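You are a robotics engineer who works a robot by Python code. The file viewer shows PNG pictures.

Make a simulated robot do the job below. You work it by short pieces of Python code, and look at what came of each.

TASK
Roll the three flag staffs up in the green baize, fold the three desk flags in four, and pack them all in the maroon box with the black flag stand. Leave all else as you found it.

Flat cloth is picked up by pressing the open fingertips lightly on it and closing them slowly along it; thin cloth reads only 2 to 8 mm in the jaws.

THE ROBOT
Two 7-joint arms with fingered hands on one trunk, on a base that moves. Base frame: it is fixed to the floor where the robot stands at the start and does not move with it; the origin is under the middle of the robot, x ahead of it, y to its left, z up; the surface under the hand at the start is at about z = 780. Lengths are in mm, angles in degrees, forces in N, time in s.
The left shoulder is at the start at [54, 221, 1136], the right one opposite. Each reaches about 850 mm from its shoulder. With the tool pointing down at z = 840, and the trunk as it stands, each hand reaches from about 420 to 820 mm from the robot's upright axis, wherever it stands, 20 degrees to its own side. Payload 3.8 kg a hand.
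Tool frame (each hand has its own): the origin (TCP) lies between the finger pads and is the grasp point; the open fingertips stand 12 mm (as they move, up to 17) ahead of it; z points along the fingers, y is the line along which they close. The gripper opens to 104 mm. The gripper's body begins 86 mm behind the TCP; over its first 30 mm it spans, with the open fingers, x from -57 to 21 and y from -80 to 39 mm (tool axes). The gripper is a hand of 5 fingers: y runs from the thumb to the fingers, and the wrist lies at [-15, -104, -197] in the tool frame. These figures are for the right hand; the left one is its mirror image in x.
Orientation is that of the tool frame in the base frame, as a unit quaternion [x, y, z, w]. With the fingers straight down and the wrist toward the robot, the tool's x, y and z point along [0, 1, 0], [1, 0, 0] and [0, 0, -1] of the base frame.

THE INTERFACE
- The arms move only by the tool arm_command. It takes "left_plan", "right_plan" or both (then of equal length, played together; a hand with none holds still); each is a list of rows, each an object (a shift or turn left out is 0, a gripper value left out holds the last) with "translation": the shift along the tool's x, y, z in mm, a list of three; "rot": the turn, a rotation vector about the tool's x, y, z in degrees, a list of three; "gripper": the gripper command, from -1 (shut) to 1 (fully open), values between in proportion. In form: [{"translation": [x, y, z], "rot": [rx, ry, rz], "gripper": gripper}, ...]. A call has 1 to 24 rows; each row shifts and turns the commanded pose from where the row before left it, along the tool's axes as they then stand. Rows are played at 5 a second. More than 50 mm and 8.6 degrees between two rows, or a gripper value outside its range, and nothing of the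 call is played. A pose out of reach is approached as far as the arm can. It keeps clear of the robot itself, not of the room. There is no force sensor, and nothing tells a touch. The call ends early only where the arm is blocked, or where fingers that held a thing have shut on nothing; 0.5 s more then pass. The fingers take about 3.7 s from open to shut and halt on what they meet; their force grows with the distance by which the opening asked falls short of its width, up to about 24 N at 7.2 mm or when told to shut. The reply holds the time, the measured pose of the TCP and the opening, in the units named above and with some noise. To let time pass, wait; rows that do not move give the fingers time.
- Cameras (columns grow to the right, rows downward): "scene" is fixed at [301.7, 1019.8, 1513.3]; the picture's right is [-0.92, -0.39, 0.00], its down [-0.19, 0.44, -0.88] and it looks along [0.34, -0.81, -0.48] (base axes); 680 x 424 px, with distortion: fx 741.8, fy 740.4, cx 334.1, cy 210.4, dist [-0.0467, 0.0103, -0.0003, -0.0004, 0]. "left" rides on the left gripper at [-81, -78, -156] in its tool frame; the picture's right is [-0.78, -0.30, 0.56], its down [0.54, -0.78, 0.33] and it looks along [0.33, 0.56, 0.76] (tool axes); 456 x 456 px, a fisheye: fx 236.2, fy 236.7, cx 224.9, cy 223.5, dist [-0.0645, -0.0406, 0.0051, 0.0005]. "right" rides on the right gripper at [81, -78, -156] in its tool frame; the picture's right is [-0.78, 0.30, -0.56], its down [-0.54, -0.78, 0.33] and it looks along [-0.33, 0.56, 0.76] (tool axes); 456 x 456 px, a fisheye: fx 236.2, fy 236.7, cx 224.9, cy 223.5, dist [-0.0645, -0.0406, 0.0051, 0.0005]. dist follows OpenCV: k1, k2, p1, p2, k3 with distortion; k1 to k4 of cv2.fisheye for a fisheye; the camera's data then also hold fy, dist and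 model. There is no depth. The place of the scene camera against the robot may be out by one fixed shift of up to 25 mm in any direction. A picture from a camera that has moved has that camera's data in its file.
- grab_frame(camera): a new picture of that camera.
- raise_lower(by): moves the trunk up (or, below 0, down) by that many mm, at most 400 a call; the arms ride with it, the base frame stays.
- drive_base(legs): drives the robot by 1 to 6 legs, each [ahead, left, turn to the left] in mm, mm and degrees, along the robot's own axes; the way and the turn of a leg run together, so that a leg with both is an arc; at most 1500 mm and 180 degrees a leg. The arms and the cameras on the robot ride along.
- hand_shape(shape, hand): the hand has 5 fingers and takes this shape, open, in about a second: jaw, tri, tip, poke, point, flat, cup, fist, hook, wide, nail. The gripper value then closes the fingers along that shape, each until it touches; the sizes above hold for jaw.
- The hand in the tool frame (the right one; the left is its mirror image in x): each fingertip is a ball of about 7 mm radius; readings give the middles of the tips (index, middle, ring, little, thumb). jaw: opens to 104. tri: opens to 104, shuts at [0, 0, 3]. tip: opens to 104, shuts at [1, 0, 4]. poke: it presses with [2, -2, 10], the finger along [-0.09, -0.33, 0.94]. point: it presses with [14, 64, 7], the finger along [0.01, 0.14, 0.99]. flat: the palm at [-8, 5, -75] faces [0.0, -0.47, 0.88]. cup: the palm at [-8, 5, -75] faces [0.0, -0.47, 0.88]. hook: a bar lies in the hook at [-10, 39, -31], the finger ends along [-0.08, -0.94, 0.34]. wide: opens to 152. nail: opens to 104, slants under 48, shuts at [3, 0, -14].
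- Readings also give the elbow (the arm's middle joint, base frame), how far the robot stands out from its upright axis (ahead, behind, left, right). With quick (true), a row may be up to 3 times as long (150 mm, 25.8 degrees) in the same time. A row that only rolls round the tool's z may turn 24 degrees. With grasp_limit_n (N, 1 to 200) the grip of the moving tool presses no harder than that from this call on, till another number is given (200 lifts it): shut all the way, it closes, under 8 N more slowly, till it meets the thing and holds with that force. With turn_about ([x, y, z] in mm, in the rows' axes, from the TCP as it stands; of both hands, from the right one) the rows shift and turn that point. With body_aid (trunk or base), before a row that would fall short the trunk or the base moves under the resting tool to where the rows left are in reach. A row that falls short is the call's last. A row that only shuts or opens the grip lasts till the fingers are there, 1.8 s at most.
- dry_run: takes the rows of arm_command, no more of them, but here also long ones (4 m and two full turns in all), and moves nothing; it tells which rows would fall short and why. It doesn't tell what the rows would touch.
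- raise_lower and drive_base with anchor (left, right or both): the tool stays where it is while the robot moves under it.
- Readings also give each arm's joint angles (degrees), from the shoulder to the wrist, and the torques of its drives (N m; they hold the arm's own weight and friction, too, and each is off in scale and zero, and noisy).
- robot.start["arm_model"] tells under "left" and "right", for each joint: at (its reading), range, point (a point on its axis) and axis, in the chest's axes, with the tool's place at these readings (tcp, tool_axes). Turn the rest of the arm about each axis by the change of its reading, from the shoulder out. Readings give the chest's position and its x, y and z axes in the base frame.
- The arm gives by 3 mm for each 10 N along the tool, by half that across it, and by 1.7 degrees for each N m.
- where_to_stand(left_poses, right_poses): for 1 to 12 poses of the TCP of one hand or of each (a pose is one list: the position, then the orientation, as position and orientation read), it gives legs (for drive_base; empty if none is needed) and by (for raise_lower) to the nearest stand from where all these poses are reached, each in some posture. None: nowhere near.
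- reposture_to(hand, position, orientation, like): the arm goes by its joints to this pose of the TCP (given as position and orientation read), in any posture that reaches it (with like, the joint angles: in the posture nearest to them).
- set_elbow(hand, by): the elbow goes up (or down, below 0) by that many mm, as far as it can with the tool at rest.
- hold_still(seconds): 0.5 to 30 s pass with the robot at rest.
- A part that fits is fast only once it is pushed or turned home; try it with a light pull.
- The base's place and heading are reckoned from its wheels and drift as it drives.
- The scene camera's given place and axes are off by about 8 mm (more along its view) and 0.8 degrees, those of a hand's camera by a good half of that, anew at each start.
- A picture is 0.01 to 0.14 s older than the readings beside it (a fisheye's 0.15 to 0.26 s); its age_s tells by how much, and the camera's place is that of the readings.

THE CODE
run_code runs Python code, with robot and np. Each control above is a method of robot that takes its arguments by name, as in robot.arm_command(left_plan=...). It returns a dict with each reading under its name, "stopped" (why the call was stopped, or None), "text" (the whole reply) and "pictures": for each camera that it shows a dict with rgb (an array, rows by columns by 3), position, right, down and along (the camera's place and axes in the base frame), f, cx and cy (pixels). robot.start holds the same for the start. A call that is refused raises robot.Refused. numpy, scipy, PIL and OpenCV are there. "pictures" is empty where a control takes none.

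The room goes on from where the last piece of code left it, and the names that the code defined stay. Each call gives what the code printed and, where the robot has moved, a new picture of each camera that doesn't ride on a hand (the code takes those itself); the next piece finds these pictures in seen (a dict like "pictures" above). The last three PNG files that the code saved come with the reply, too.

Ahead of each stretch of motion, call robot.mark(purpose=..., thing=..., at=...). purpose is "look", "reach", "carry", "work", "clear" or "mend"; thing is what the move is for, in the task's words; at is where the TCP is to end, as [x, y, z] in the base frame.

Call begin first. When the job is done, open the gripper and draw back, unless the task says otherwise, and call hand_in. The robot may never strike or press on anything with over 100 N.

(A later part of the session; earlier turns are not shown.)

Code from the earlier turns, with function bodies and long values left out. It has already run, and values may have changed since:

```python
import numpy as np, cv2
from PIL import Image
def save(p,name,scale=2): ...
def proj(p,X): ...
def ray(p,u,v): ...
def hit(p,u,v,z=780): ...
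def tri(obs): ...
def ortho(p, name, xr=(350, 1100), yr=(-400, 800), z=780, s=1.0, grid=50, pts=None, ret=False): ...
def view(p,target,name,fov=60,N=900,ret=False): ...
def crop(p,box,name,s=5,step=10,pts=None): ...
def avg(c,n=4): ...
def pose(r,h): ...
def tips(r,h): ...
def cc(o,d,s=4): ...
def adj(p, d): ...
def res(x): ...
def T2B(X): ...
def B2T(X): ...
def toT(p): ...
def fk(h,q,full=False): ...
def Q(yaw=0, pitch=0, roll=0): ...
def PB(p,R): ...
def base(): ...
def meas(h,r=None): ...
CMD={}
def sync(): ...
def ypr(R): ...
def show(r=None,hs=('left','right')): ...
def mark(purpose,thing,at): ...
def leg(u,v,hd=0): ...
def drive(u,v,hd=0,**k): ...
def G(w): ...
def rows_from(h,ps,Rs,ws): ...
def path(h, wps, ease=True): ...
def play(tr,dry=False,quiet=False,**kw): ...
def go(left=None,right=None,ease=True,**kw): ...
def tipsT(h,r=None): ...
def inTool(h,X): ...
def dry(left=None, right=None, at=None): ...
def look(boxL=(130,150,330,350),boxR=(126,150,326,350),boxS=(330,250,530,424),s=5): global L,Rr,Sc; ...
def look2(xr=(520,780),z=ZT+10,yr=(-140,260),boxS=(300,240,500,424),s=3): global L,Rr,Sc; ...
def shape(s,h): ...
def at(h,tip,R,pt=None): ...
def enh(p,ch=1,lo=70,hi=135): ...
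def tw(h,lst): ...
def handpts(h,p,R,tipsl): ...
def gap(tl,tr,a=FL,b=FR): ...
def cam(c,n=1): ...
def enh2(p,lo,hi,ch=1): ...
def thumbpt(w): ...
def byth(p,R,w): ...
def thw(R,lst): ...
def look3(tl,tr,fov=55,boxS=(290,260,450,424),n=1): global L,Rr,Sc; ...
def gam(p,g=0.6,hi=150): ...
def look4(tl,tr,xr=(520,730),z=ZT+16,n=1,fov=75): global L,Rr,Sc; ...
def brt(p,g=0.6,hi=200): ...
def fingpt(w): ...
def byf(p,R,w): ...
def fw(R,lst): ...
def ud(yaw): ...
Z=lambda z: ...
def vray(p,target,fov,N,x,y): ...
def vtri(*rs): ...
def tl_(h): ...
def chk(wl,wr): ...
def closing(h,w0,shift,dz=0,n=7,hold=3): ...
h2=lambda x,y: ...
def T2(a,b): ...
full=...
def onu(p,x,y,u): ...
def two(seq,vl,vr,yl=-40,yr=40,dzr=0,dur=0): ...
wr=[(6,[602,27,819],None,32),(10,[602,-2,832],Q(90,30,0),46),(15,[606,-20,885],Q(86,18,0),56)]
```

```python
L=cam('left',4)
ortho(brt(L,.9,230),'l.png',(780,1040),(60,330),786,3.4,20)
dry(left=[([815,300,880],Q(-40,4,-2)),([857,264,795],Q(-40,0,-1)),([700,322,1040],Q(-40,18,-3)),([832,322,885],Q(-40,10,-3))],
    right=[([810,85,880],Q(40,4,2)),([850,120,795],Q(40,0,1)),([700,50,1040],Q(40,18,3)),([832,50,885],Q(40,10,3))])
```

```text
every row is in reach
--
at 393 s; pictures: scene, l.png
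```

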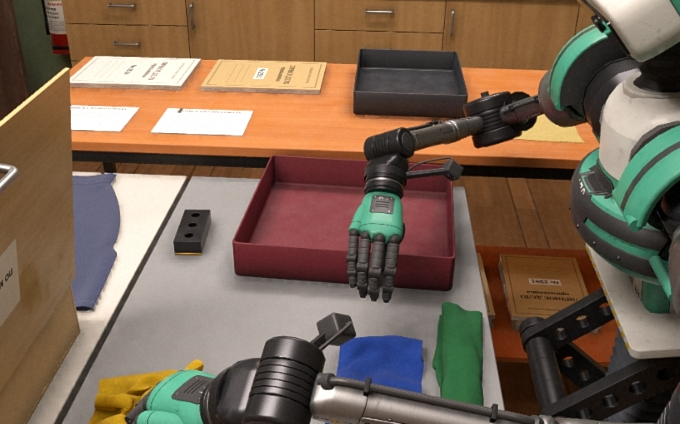

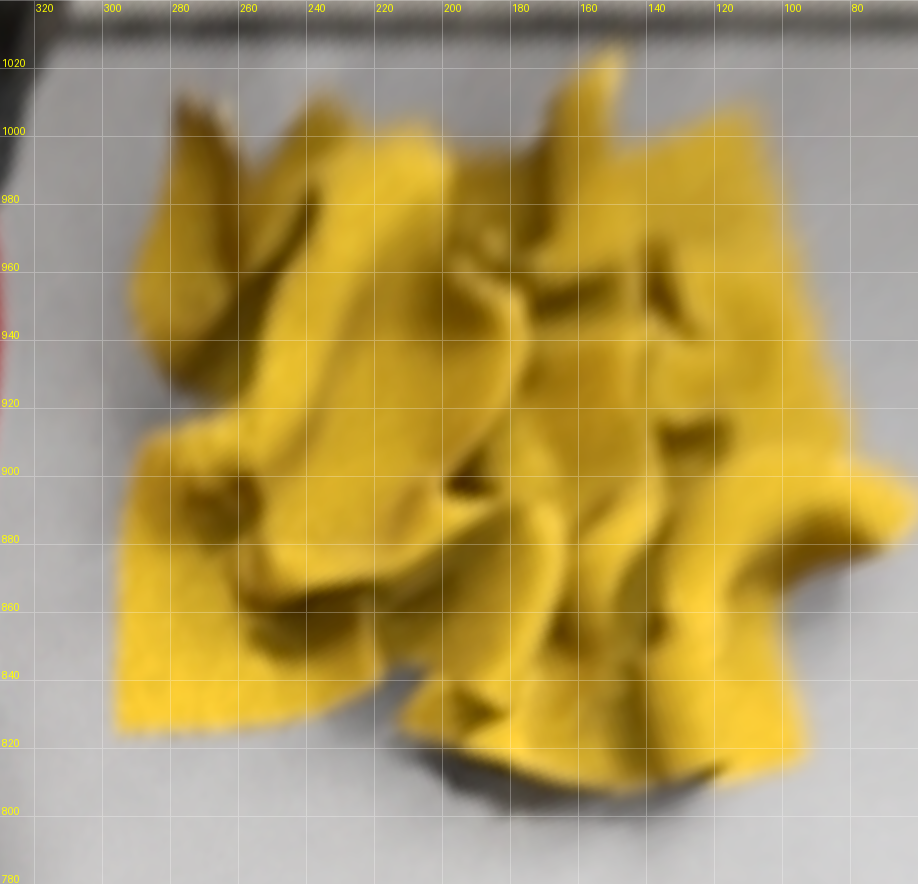

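```python
wl=[(7,[825,320,905],Q(-36,4,-2),54),(14,[850,272,848],Q(-40,0,-1),52)]
wr=[(7,[735,40,895],Q(60,8,1),54),(14,[843,112,848],Q(40,0,1),52)]
if chk(wl,wr):
    mark('reach','yellow desk flag',[848,118,796])
    r=go(left=wl,right=wr)
    Rr=cam('right',4);L=cam('left',4);Sc=cam('scene',3)
    full(Rr,'r.png',.9);full(L,'l.png',.9);view(brt(Sc,.7),[615,80,800],'s.png',14,800)
```

```text
min gap 85.0 reach True
t 396.4 stopped None base [ 2.142e+02 -1.920e+01 -1.000e-01] chest [ 228.  -20. 1144.] bow 8.2
left [850.2 271.9 848.3] [-39.9   0.1  -1.1] err [ 0.2 -0.1  0.3] w 52.6 q [69, 50, -58, 69, 88, -59, -30] elb [ 456.  407. 1049.]
   tips [[-5.6, 32.9, 4.0], [11.1, 33.8, 3.4], [27.5, 33.8, -0.6], [41.9, 35.7, -11.6], [-0.5, -33.8, 3.0]] tq [15.54, 4.32, 7.83, 2.79, 0.3, 0.53, -0.19]
right [843.2 111.5 848. ] [39.8  0.1  1.1] err [ 0.2 -0.5  0. ] w 52.9 q [76, -2, -67, 52, 52, -57, 11] elb [ 541. -202. 1038.]
   tips [[4.8, 33.6, 4.0], [-10.9, 33.4, 4.4], [-27.2, 34.1, -0.4], [-42.2, 36.3, -11.7], [0.0, -35.1, 3.2]] tq [16.65, -1.65, 5.39, 3.69, -0.1, 0.84, -0.05]
at 396 s; pictures: scene, r.png, l.png, s.png
```

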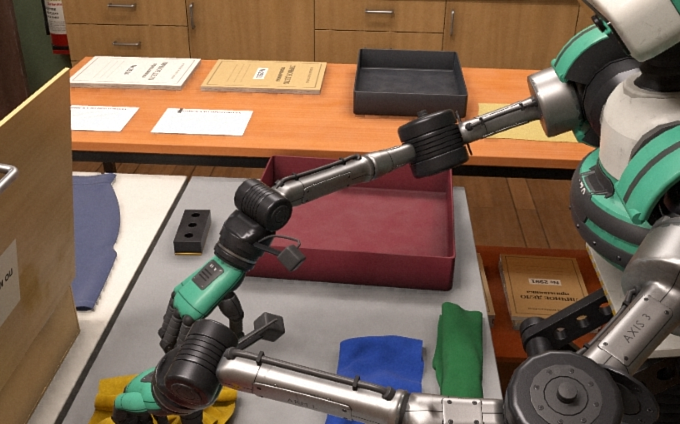

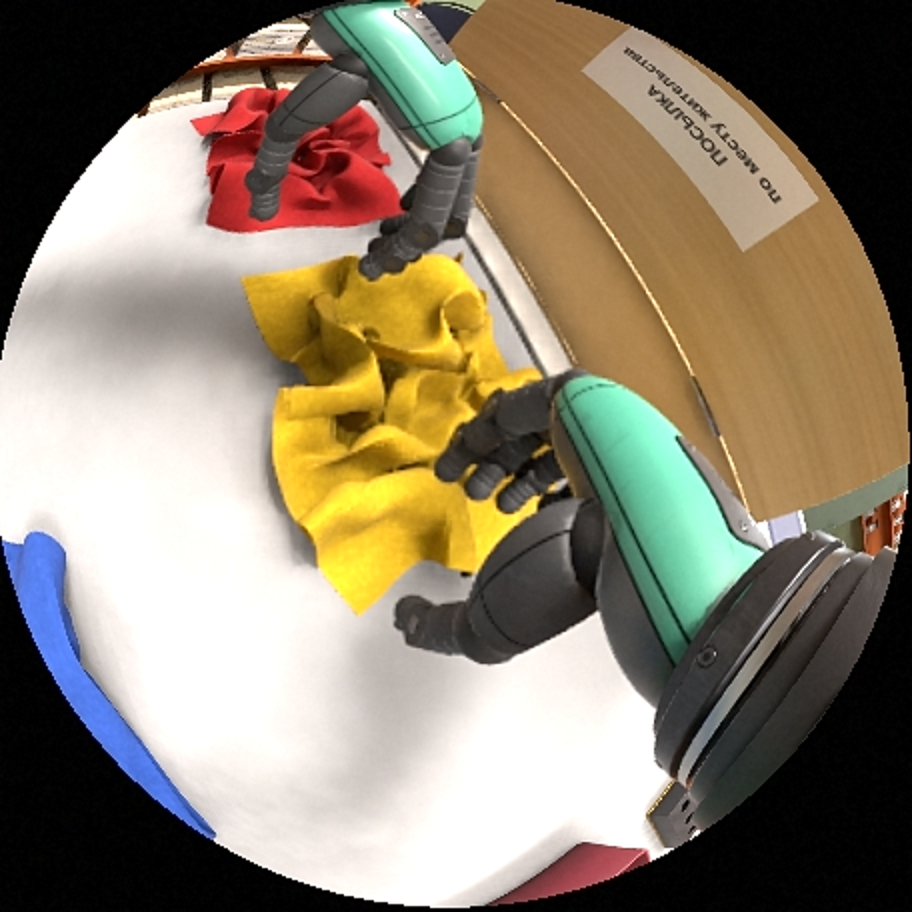

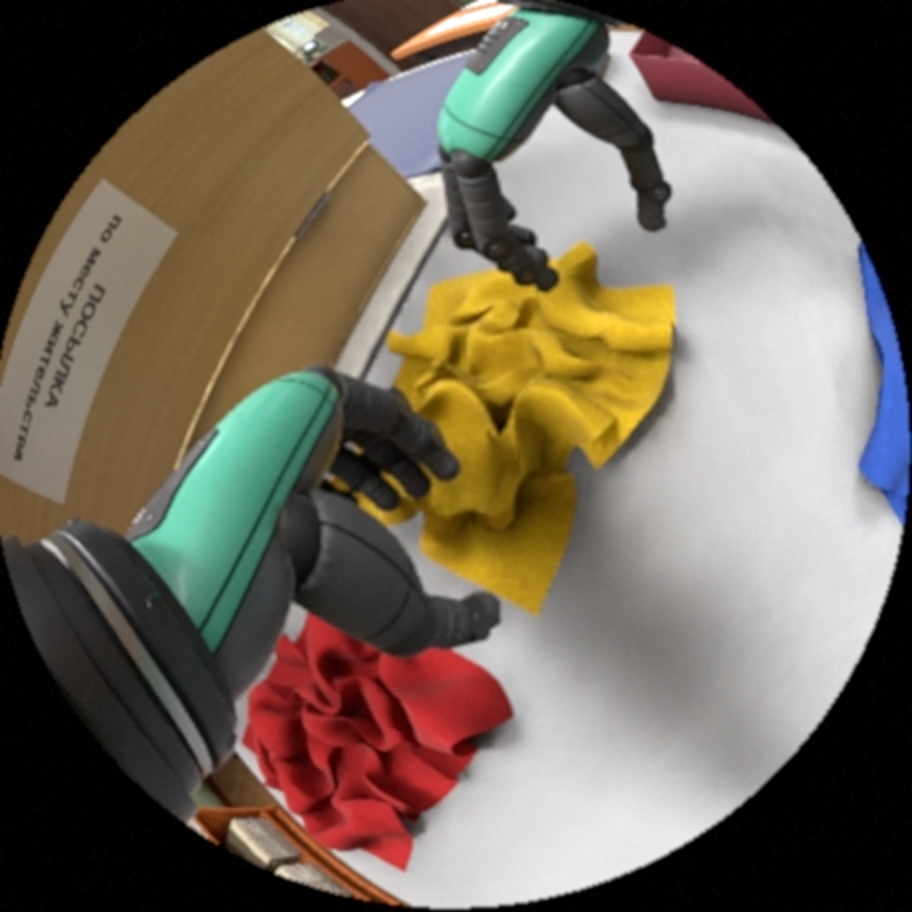

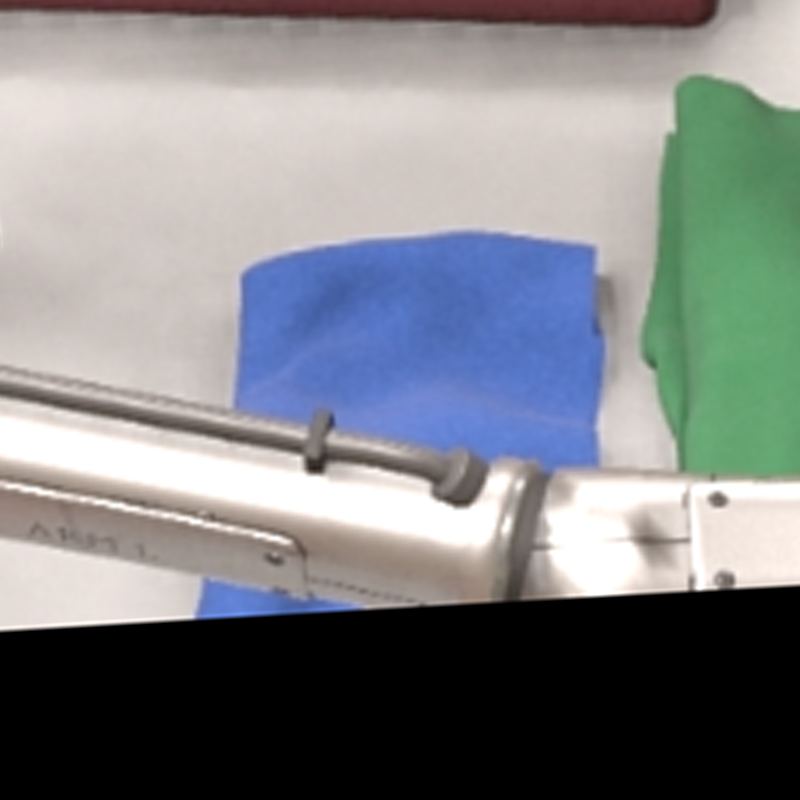

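```python
print('R corner',tri([(Rr,*h2(359,615)),(L,*h2(673,286))]))
print('L corner',tri([(Rr,*h2(244,277)),(L,*h2(539,615))]))
print('pleat',tri([(Rr,*h2(279,388)),(L,*h2(597,469))]))
ortho(brt(Rr,.9,230),'r.png',(790,950),(60,320),790,3.8,20)
ortho(brt(L,.9,230),'l.png',(790,950),(60,320),790,3.8,20)
```

```text
R corner (array([818.79166585,  90.73621658, 783.86067   ]), [np.float64(0.9), np.float64(0.9)])
L corner (array([827.05846555, 293.67058595, 786.09210415]), [np.float64(2.7), np.float64(2.7)])
pleat (array([827.22453491, 214.48334472, 788.0741247 ]), [np.float64(0.8), np.float64(0.8)])
at 396 s; pictures: r.png, l.png
```

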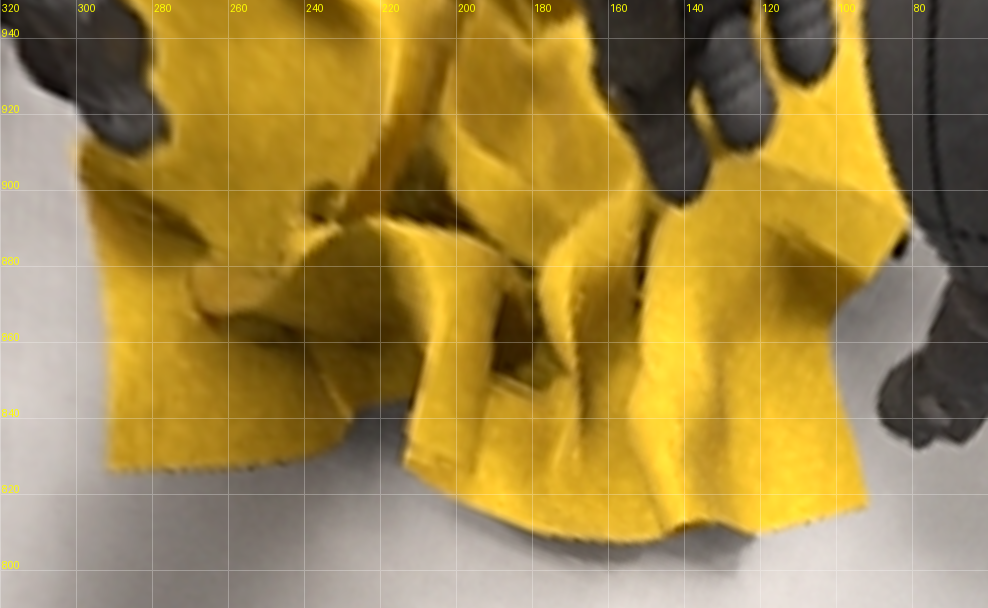

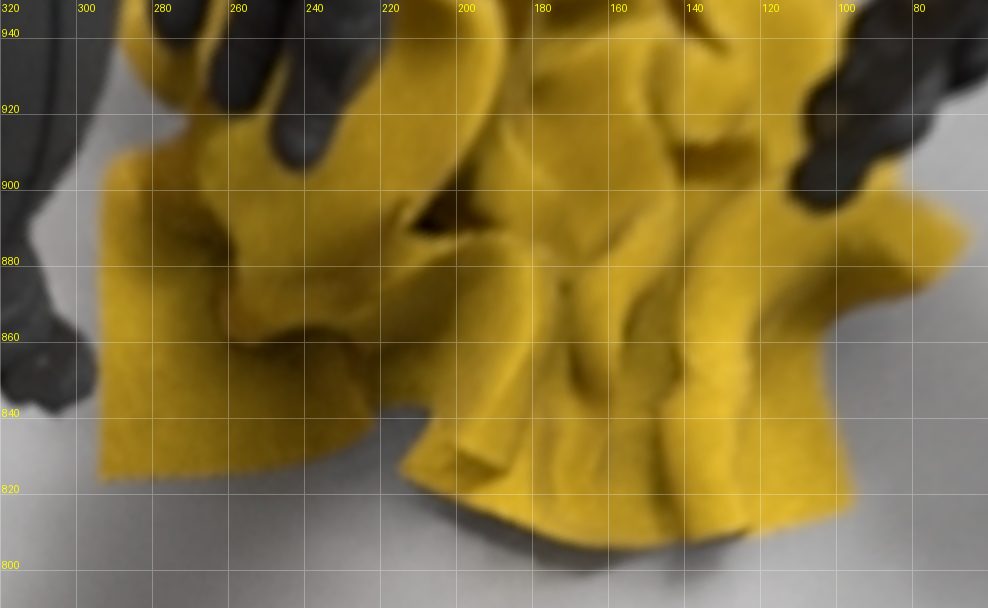

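```python
RR=Q(55,0.3,1);cR=np.array([819,91.]);wR=48
PR=byth(np.r_[cR+15*ud(58)[:2],0],RR,wR);PR[2]=795.5
RL=Q(-45,22,-1);cL=np.array([826,294.]);wL=50
thL=np.r_[cL+15*ud(-45)[:2],789.5]
print(PR,byth(thL,RL,wL))
wl=[(4,byth(thL+Z(20),RL,wL),RL,wL),(8,byth(thL,RL,wL),RL,wL)]
wr=[(4,PR+Z(24),RR,wR),(8,PR,RR,wR)]
if chk(wl,wr):
    r=go(left=wl,right=wr)
    Rr=cam('right',2);L=cam('left',2)
    view(brt(Rr,.9,230),meas('right')[0],'r.png',50,700);view(brt(L,.9,230),meas('left')[0],'l.png',50,700)
```

```text
[845.04443256 129.48791042 795.5       ] [857.28292191 262.77878166 803.99232089]
min gap 60.0 reach True
t 398.4 stopped None base [ 2.143e+02 -1.910e+01 -1.000e-01] chest [ 228.  -20. 1143.] bow 8.2
left [856.8 263.  805.8] [-44.8  22.1  -0.8] err [-0.5  0.2  1.8] w 50.3 q [51, 49, -44, 66, 112, -44, -63] elb [423. 407. 998.]
   tips [[-4.9, 32.1, 3.7], [11.1, 33.8, 3.4], [27.4, 32.6, -0.1], [42.2, 34.3, -11.1], [0.0, -32.5, 2.8]] tq [13.44, 6.87, 6.42, 3.68, 0.39, 0.27, -0.17]
right [846.1 130.  799.4] [55.1  0.6  0.9] err [1.1 0.5 3.9] w 48.5 q [81, -11, -80, 29, 83, -46, -21] elb [ 537. -155. 1056.]
   tips [[5.6, 30.0, 4.0], [-11.1, 29.8, 3.2], [-25.8, 32.1, -0.3], [-42.8, 33.4, -12.0], [-0.7, -31.9, 3.5]] tq [13.08, -0.87, 1.64, 0.89, 0.0, -0.06, -0.08]
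at 398 s; pictures: scene, r.png, l.png
```

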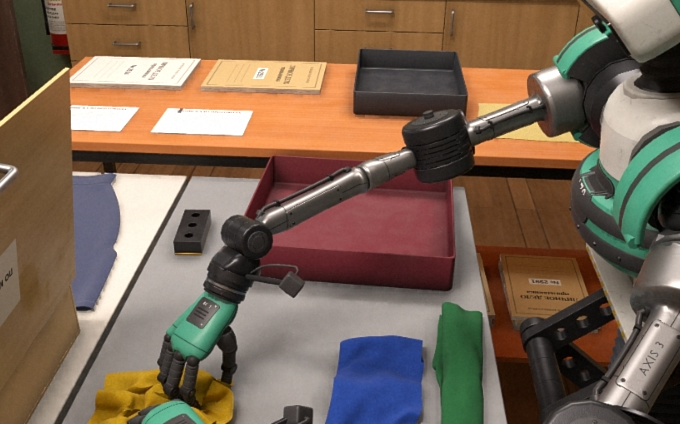

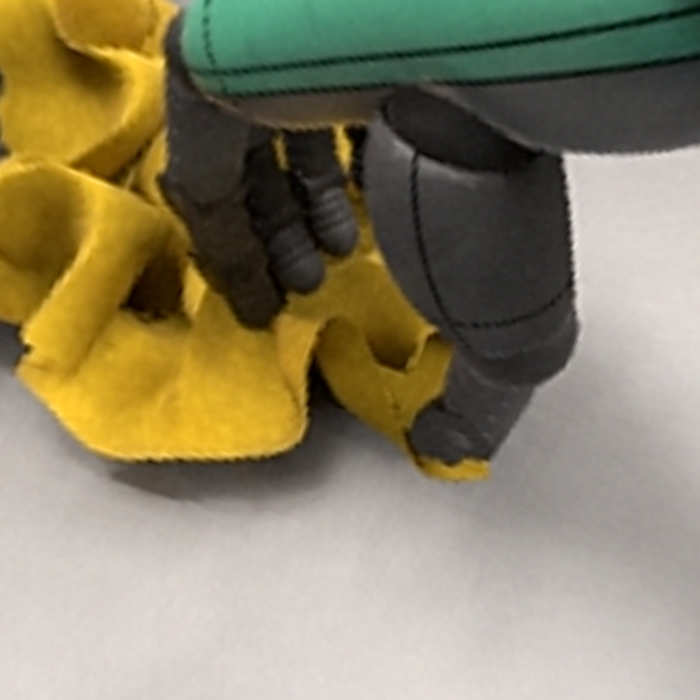

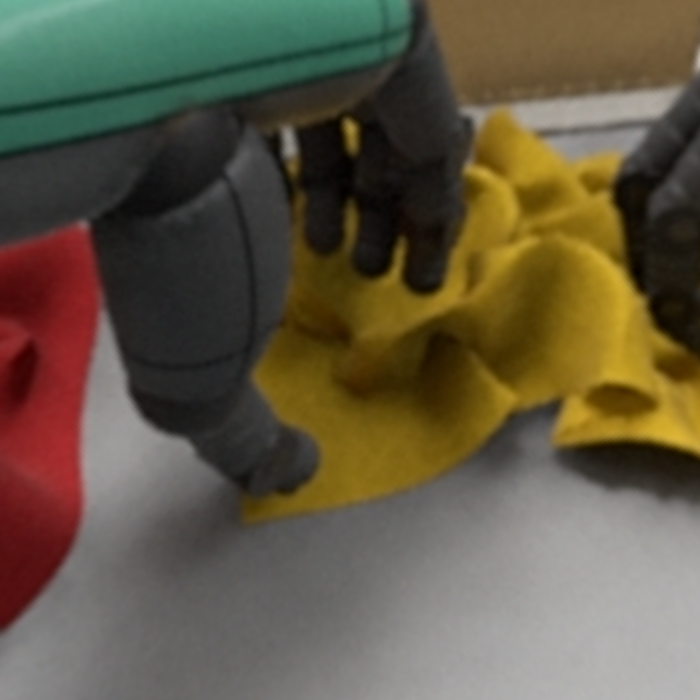

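```python
p,R=CMD['right']
t1=thL+Z(-1.2);t2=np.array([792,302,thL[2]-1.2])
wr=[(11,p+Z(0),None,0),(13,p+Z(3),None,0),(22,p+[-8,0,12],None,0)]
wl=[(2,byth(t1,RL,wL),RL,wL),(12,None,None,wL),(22,byth(t2,RL,wL),RL,wL)]
if chk(wl,wr):
    mark('work','yellow desk flag',byth(t2,RL,wL))
    r=go(left=wl,right=wr,grasp_limit_n=16)
    Rr=cam('right',2);L=cam('left',2)
    view(brt(Rr,.9,230),meas('right')[0],'r.png',60,700);view(brt(L,.9,230),meas('left')[0],'l.png',60,700)
    ortho(brt(Rr,.9,230),'s.png',(760,950),(60,330),786,3.4,20)
```

```text
min gap 64.0 reach True
t 403.8 stopped None base [ 2.144e+02 -1.910e+01 -1.000e-01] chest [ 228.  -21. 1143.] bow 8.2
left [813.6 280.7 805.7] [-44.8  22.   -0.9] err [ 0.9 -0.6  2.9] w 50.7 q [42, 58, -41, 77, 115, -41, -63] elb [ 381.  437. 1006.]
   tips [[-4.9, 32.1, 3.7], [11.1, 33.8, 3.4], [27.4, 32.6, -0.1], [42.2, 34.3, -11.1], [0.0, -32.5, 2.8]] tq [9.56, 8.95, 5.73, 2.07, 0.03, -0.05, -0.26]
right [837.9 128.2 807.3] [55.1  0.2  1.1] err [ 0.8 -1.3 -0.2] w 5.5 q [82, -7, -85, 37, 84, -45, -15] elb [ 543. -176. 1060.]
   tips [[7.4, 9.6, 4.0], [-11.0, 10.4, 2.8], [-26.5, 5.9, -0.6], [-43.1, 8.6, -11.5], [-0.1, -1.9, 0.6]] tq [17.27, -1.95, 5.02, 0.88, 0.29, 0.73, -0.13]
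at 404 s; pictures: scene, r.png, l.png, s.png
```

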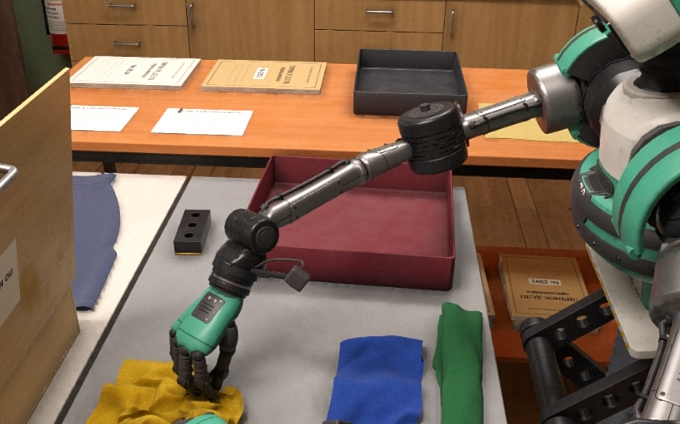

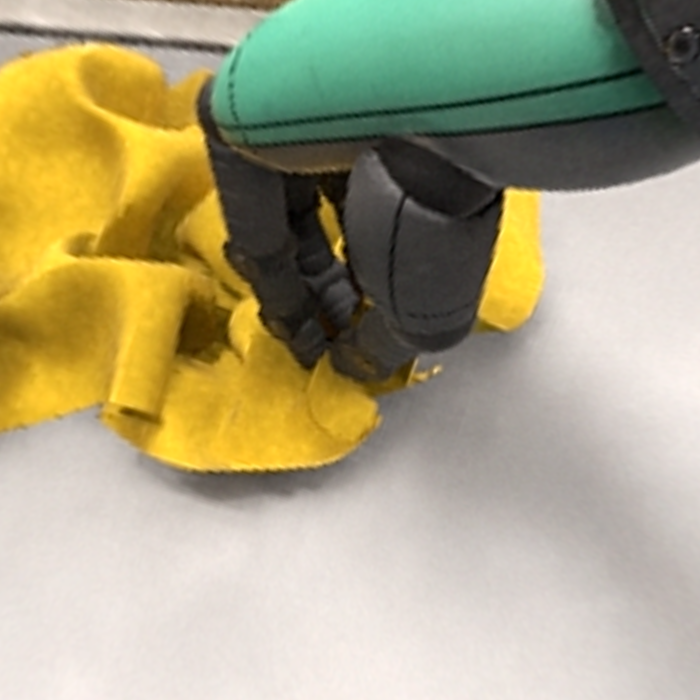

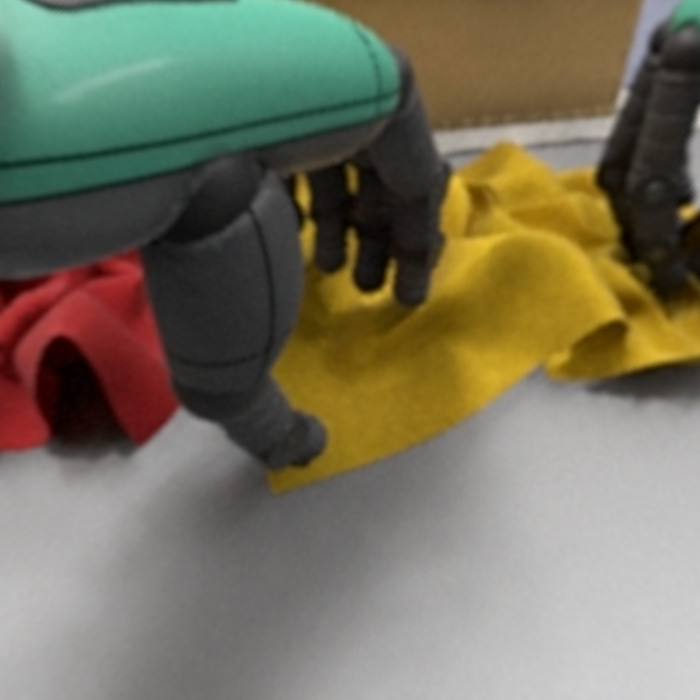

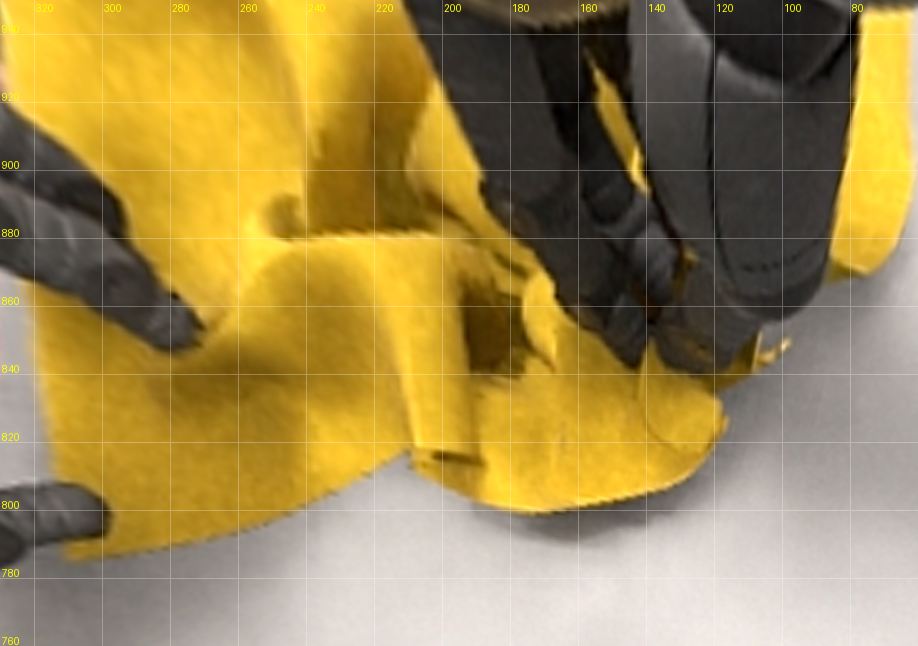

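```python
RL2=Q(-41,0.3,-1)
P=byth(t2,RL2,wL);print(P)
wl=thw(RL,[])+[(k,byth(t2,Q(-45+4*k/6,22-21.7*k/6,-1),wL),Q(-45+4*k/6,22-21.7*k/6,-1),wL) for k in range(1,7)]+[(7,P,RL2,wL),(15,P+Z(-.5),None,22)]
if chk(wl,None):
    mark('reach','yellow desk flag',P)
    r=go(left=wl,ease=False)
    Rr=cam('right',2);L=cam('left',2)
    view(brt(Rr,.9,230),meas('left')[0],'r.png',35,700);view(brt(L,.9,230),meas('left')[0],'l.png',50,700)
```

```text
[816.54647208 280.71988902 790.9697538 ]
min gap 93.0 reach True
t 408.9 stopped None base [ 2.144e+02 -1.910e+01 -1.000e-01] chest [ 228.  -20. 1143.] bow 8.2
left [817.2 280.5 792.8] [-40.9   0.4  -1. ] err [ 0.6 -0.3  2.3] w 16.5 q [61, 54, -58, 75, 90, -52, -33] elb [ 428.  423. 1031.]
   tips [[-5.4, 13.1, 3.0], [11.3, 13.5, 3.1], [27.3, 11.4, 0.0], [43.6, 13.0, -11.8], [-0.6, -10.9, 1.4]] tq [11.96, 6.1, 6.46, 2.2, 0.09, 0.14, -0.17]
at 409 s; pictures: scene, r.png, l.png
```

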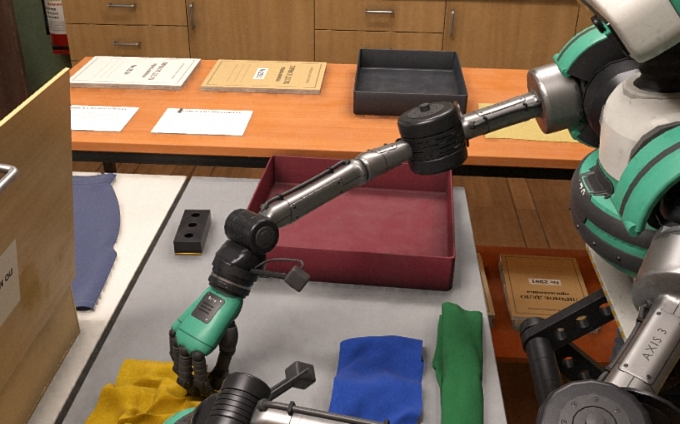

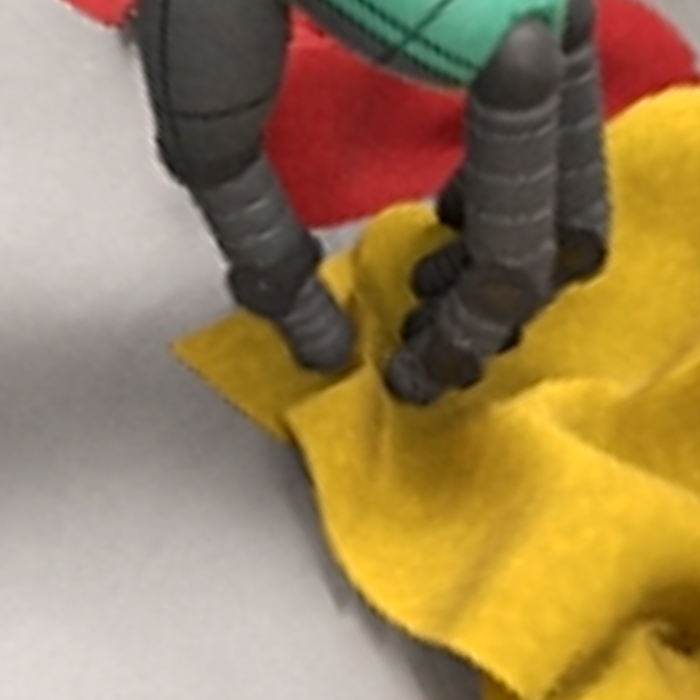

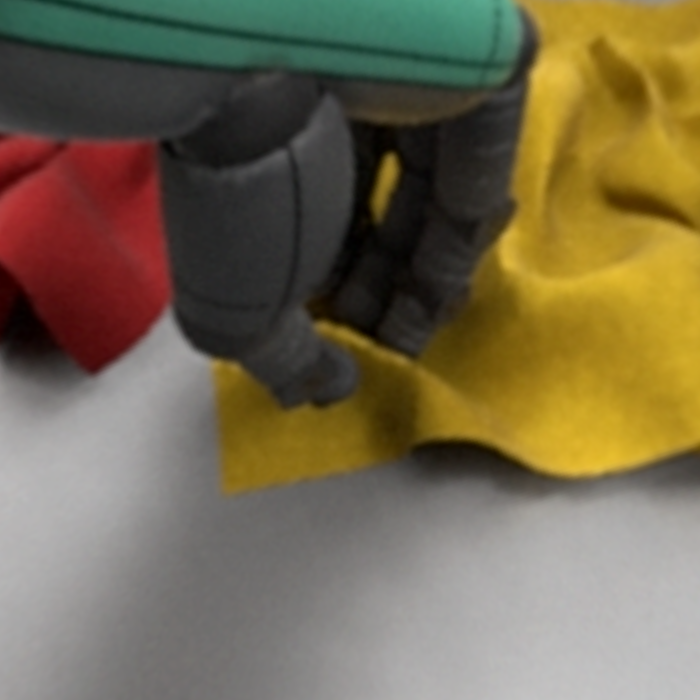

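```python
p,R=CMD['left'];q,S=CMD['right']
wl=[(4,p+Z(0),Q(-41,1.5,-1),0),(6,p+Z(2),None,0),(9,p+[-3,1,20],None,0),(16,[780,296,890],Q(-40,8,-2),0)]
wr=[(6,None,None,0),(9,q+[-5,-2,10],None,0),(16,[785,100,890],Q(46,8,2),0)]
if chk(wl,wr):
    mark('work','yellow desk flag',[780,296,890])
    r=go(left=wl,right=wr,grasp_limit_n=16)
    Rr=cam('right',2);L=cam('left',2)
    full(Rr,'r.png',.9);full(L,'l.png',.9)
```

```text
min gap 93.0 reach True
t 412.7 stopped None base [ 2.144e+02 -1.910e+01 -1.000e-01] chest [ 228.  -20. 1144.] bow 8.2
left [779.5 295.7 890.6] [-40.1   8.   -2.2] err [-0.5 -0.3  0.6] w 6.0 q [57, 70, -50, 92, 99, -51, -30] elb [ 372.  467. 1071.]
   tips [[-6.8, 9.0, 2.6], [11.3, 10.0, 2.4], [27.3, 4.4, 0.3], [43.1, 6.5, -11.3], [-1.3, -3.7, 1.6]] tq [11.8, 6.88, 8.63, 1.69, 0.39, 0.54, -0.25]
right [785.8  99.1 890.5] [46.1  8.1  2.1] err [ 0.8 -0.9  0.5] w 5.5 q [89, 17, -88, 83, 63, -45, 28] elb [ 552. -298. 1089.]
   tips [[7.4, 9.6, 4.0], [-11.0, 10.4, 2.8], [-26.8, 4.9, 0.2], [-43.1, 8.6, -11.5], [1.6, -2.7, -0.8]] tq [16.38, -0.73, 8.61, 0.17, -0.13, 0.74, -0.12]
at 413 s; pictures: scene, r.png, l.png
```

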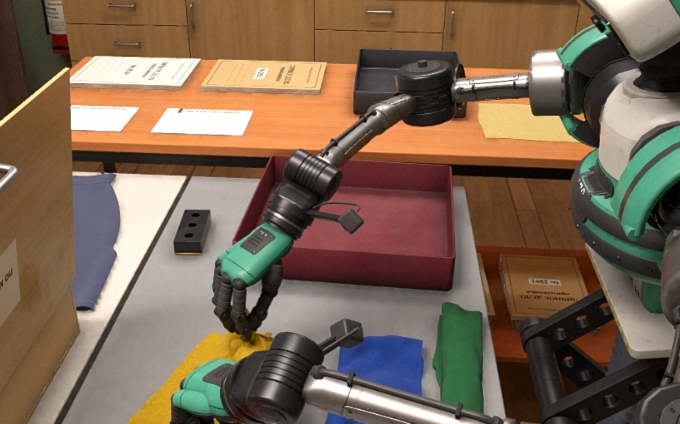

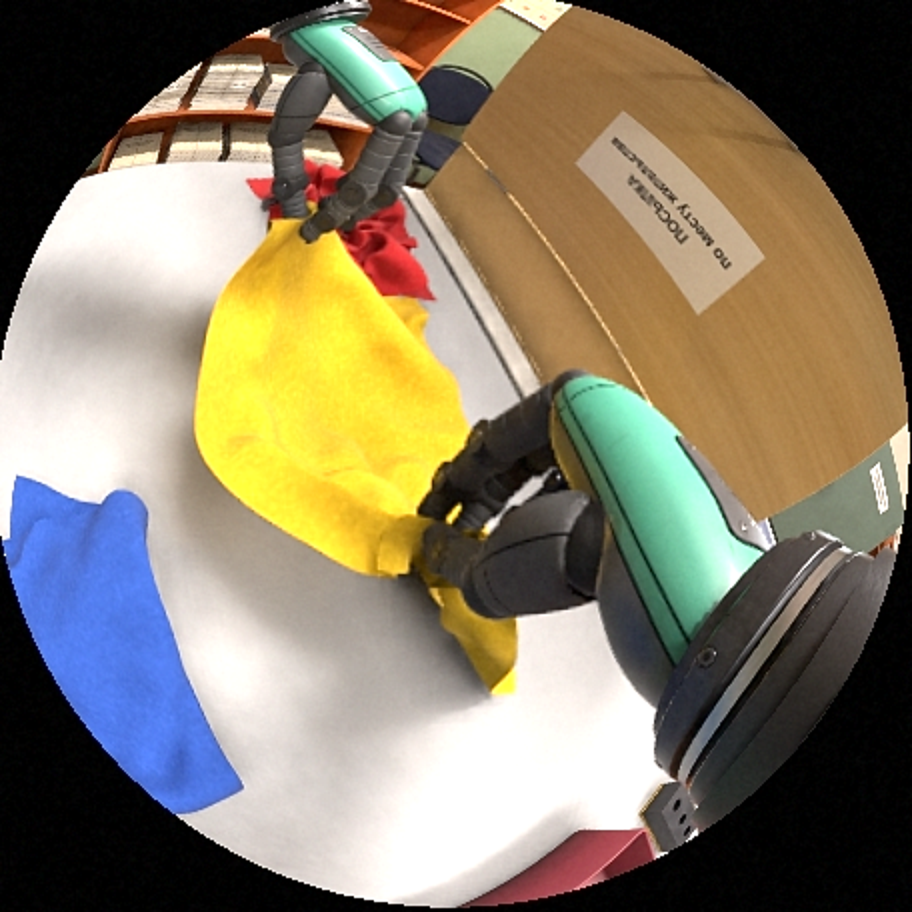

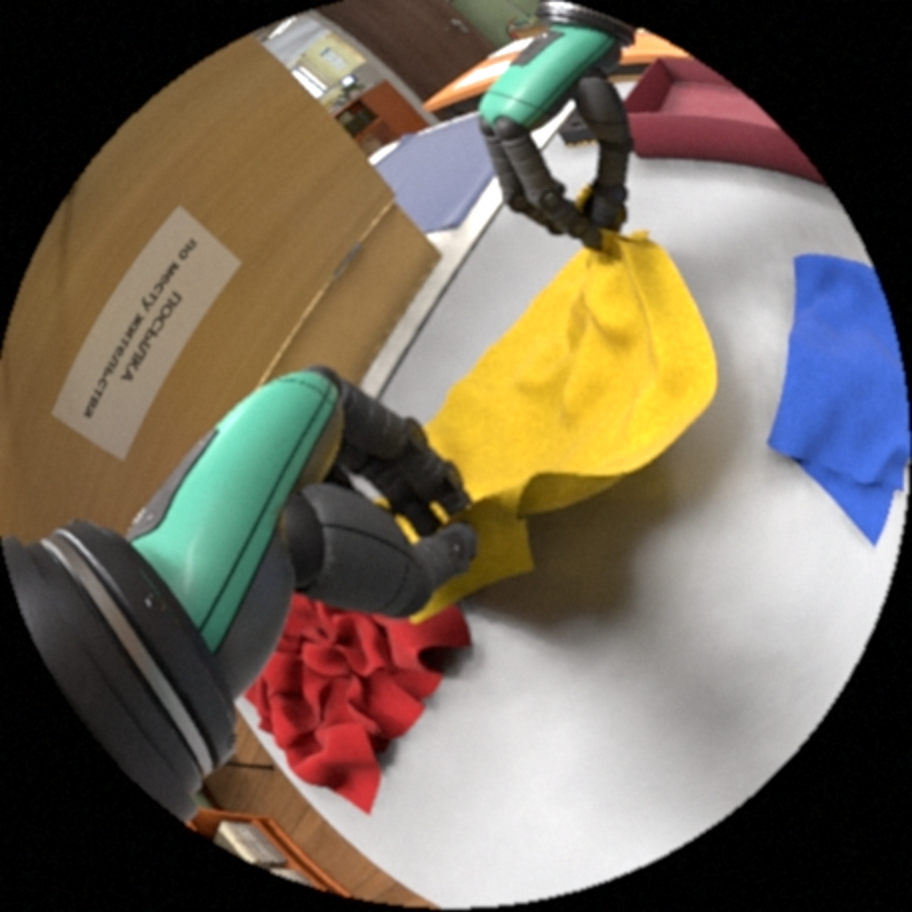

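```python
wl=[(6,[735,268,985],Q(-40,15,-3),0),(12,[700,232,1045],Q(-40,18,-3),0)]
wr=[(6,[738,45,985],Q(42,15,3),0),(12,[700,-8,1040],Q(40,18,3),0)]
if chk(wl,wr):
    mark('work','yellow desk flag',[700,-8,1040])
    r=go(left=wl,right=wr)
    Rr=cam('right',3);L=cam('left',3);Sc=cam('scene',2)
    full(Rr,'r.png',.9);full(L,'l.png',.9);ortho(brt(Rr,.7),'s.png',(500,720),(-60,240),790,3,20)
```

```text
min gap 155.0 reach True
t 415.9 stopped None base [ 2.143e+02 -1.910e+01 -1.000e-01] chest [ 229.  -20. 1143.] bow 8.3
left [ 699.7  231.7 1045.5] [-40.   17.7  -2.9] err [-0.3 -0.3  0.5] w 5.9 q [59, 88, -39, 119, 108, -47, -13] elb [ 302.  492. 1138.]
   tips [[-6.8, 9.0, 2.6], [11.3, 10.0, 2.4], [27.3, 4.4, 0.3], [43.1, 6.5, -11.3], [-1.3, -3.7, 1.6]] tq [7.57, 6.51, 8.2, -0.71, 0.27, 0.83, -0.27]
right [ 700.    -8.7 1039.9] [40. 18.  3.] err [-0.  -0.7 -0.1] w 5.5 q [98, 48, -78, 123, 62, -54, 45] elb [ 487. -437. 1138.]
   tips [[7.4, 9.6, 4.0], [-11.0, 10.4, 2.8], [-26.8, 4.9, 0.2], [-43.1, 8.6, -11.5], [-0.3, -1.4, 0.2]] tq [12.73, 0.02, 8.46, -1.63, -0.41, 0.8, -0.13]
at 417 s; pictures: scene, r.png, l.png, s.png
```

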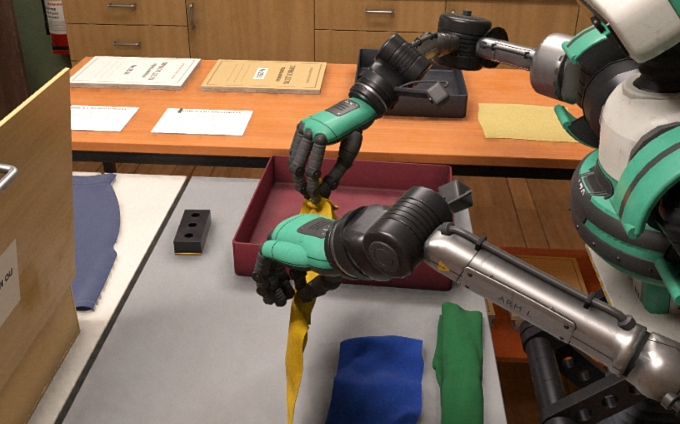

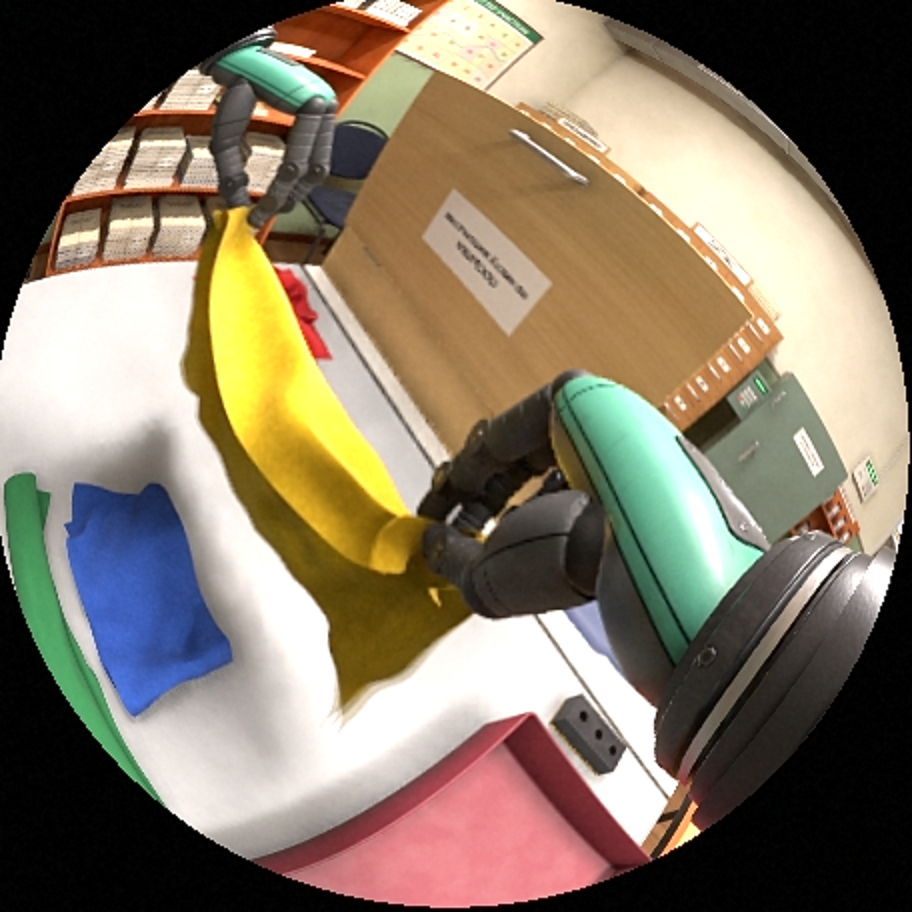

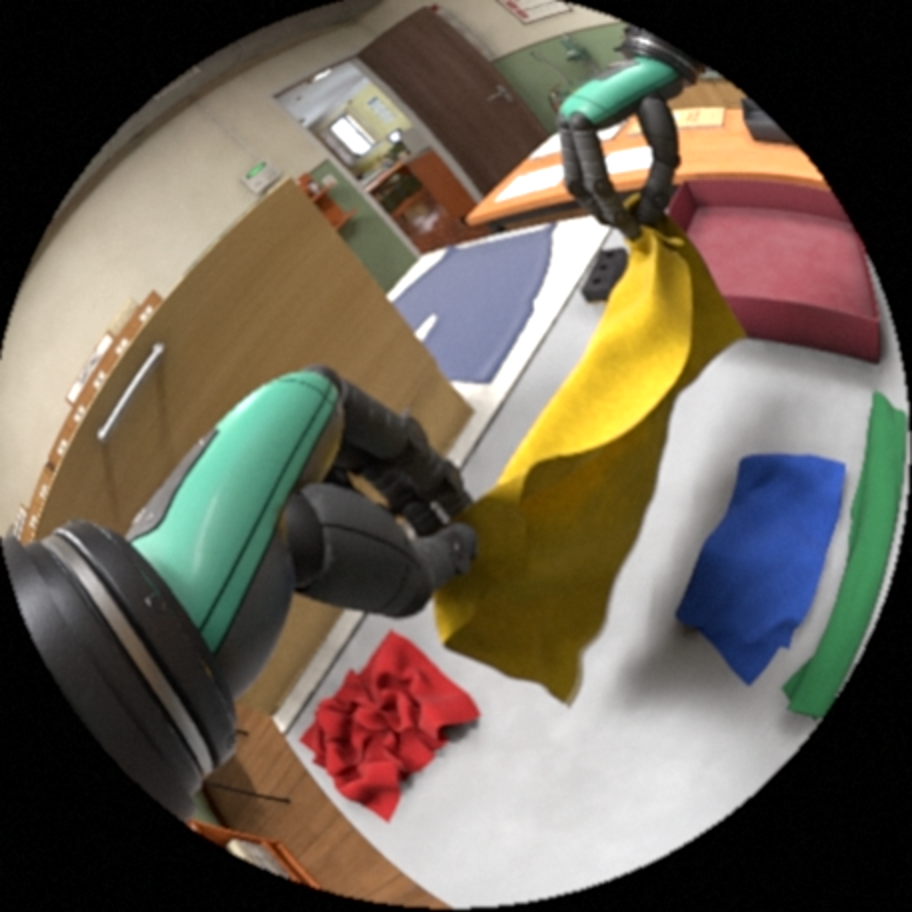

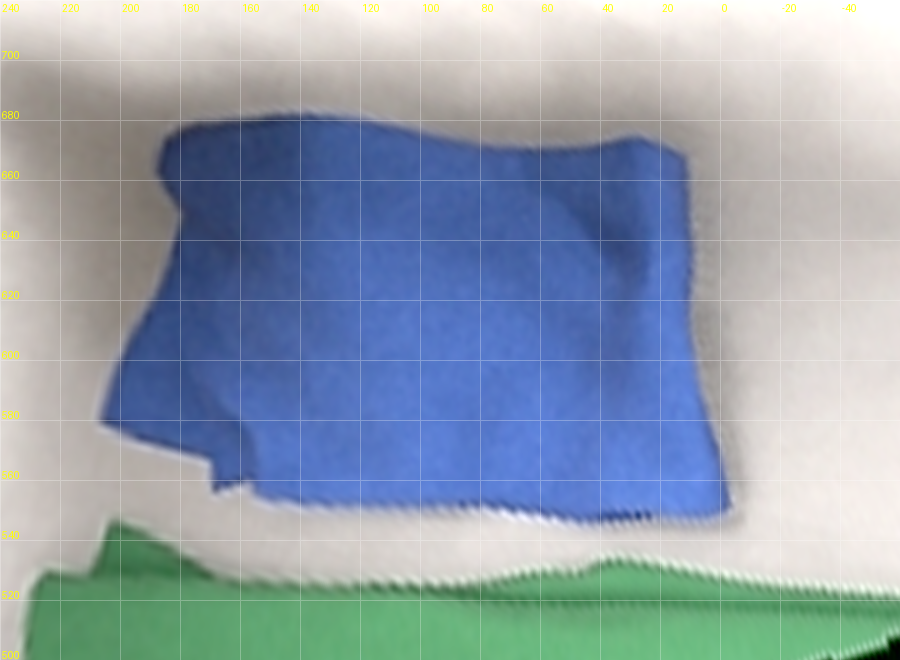

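```python
wl,wr=two([(4,726,997,16),(9,783,942,12),(14,832,888,10)],234,-10,dzr=-6)
if chk(wl,wr):
    mark('work','yellow desk flag',[832,-10,882])
    r=go(left=wl,right=wr)
    Rr=cam('right',3);L=cam('left',3)
    full(Rr,'r.png',.9);full(L,'l.png',.9)
    a=ortho(brt(L,.9,230),'',(660,920),(-120,340),784,2,ret=True);b=ortho(brt(Rr,.9,230),'',(660,920),(-120,340),784,2,ret=True)
    ortho(brt(L,.9,230),'a.png',(660,920),(-120,340),784,2,20);ortho(brt(Rr,.9,230),'b.png',(660,920),(-120,340),784,2,20)
    def stack(names,out,ax=0):
        ims=[np.array(Image.open(n).convert('RGB')) for n in names]
        Image.fromarray(np.concatenate(ims,ax)).save(out)
        import os
        for n in names: os.remove(n)
    stack(['a.png','b.png'],'s.png')
```

```text
min gap 197.0 reach True
t 421.0 stopped None base [ 2.144e+02 -1.910e+01 -1.000e-01] chest [ 228.  -20. 1144.] bow 8.1
left [832.3 234.  888.6] [-39.7  10.3  -2.9] err [0.3 0.  0.6] w 5.9 q [63, 56, -53, 84, 91, -51, -25] elb [ 425.  430. 1048.]
   tips [[-6.8, 9.0, 2.6], [11.3, 10.0, 2.4], [27.3, 4.4, 0.3], [43.1, 6.5, -11.3], [-1.3, -3.7, 1.6]] tq [14.1, 5.36, 8.43, 2.56, 0.17, 0.7, -0.18]
right [832.3 -11.3 881.6] [40.   9.9  3.1] err [ 0.3 -1.3 -0.4] w 5.5 q [87, 31, -87, 85, 68, -40, 21] elb [ 528. -366. 1085.]
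   tips [[7.4, 9.6, 4.0], [-11.0, 10.4, 2.8], [-26.8, 4.9, 0.2], [-43.1, 8.6, -11.5], [-0.3, -1.4, 0.2]] tq [16.78, 1.04, 8.51, 0.59, -0.21, 0.92, -0.05]
at 421 s; pictures: scene, r.png, l.png, s.png
```

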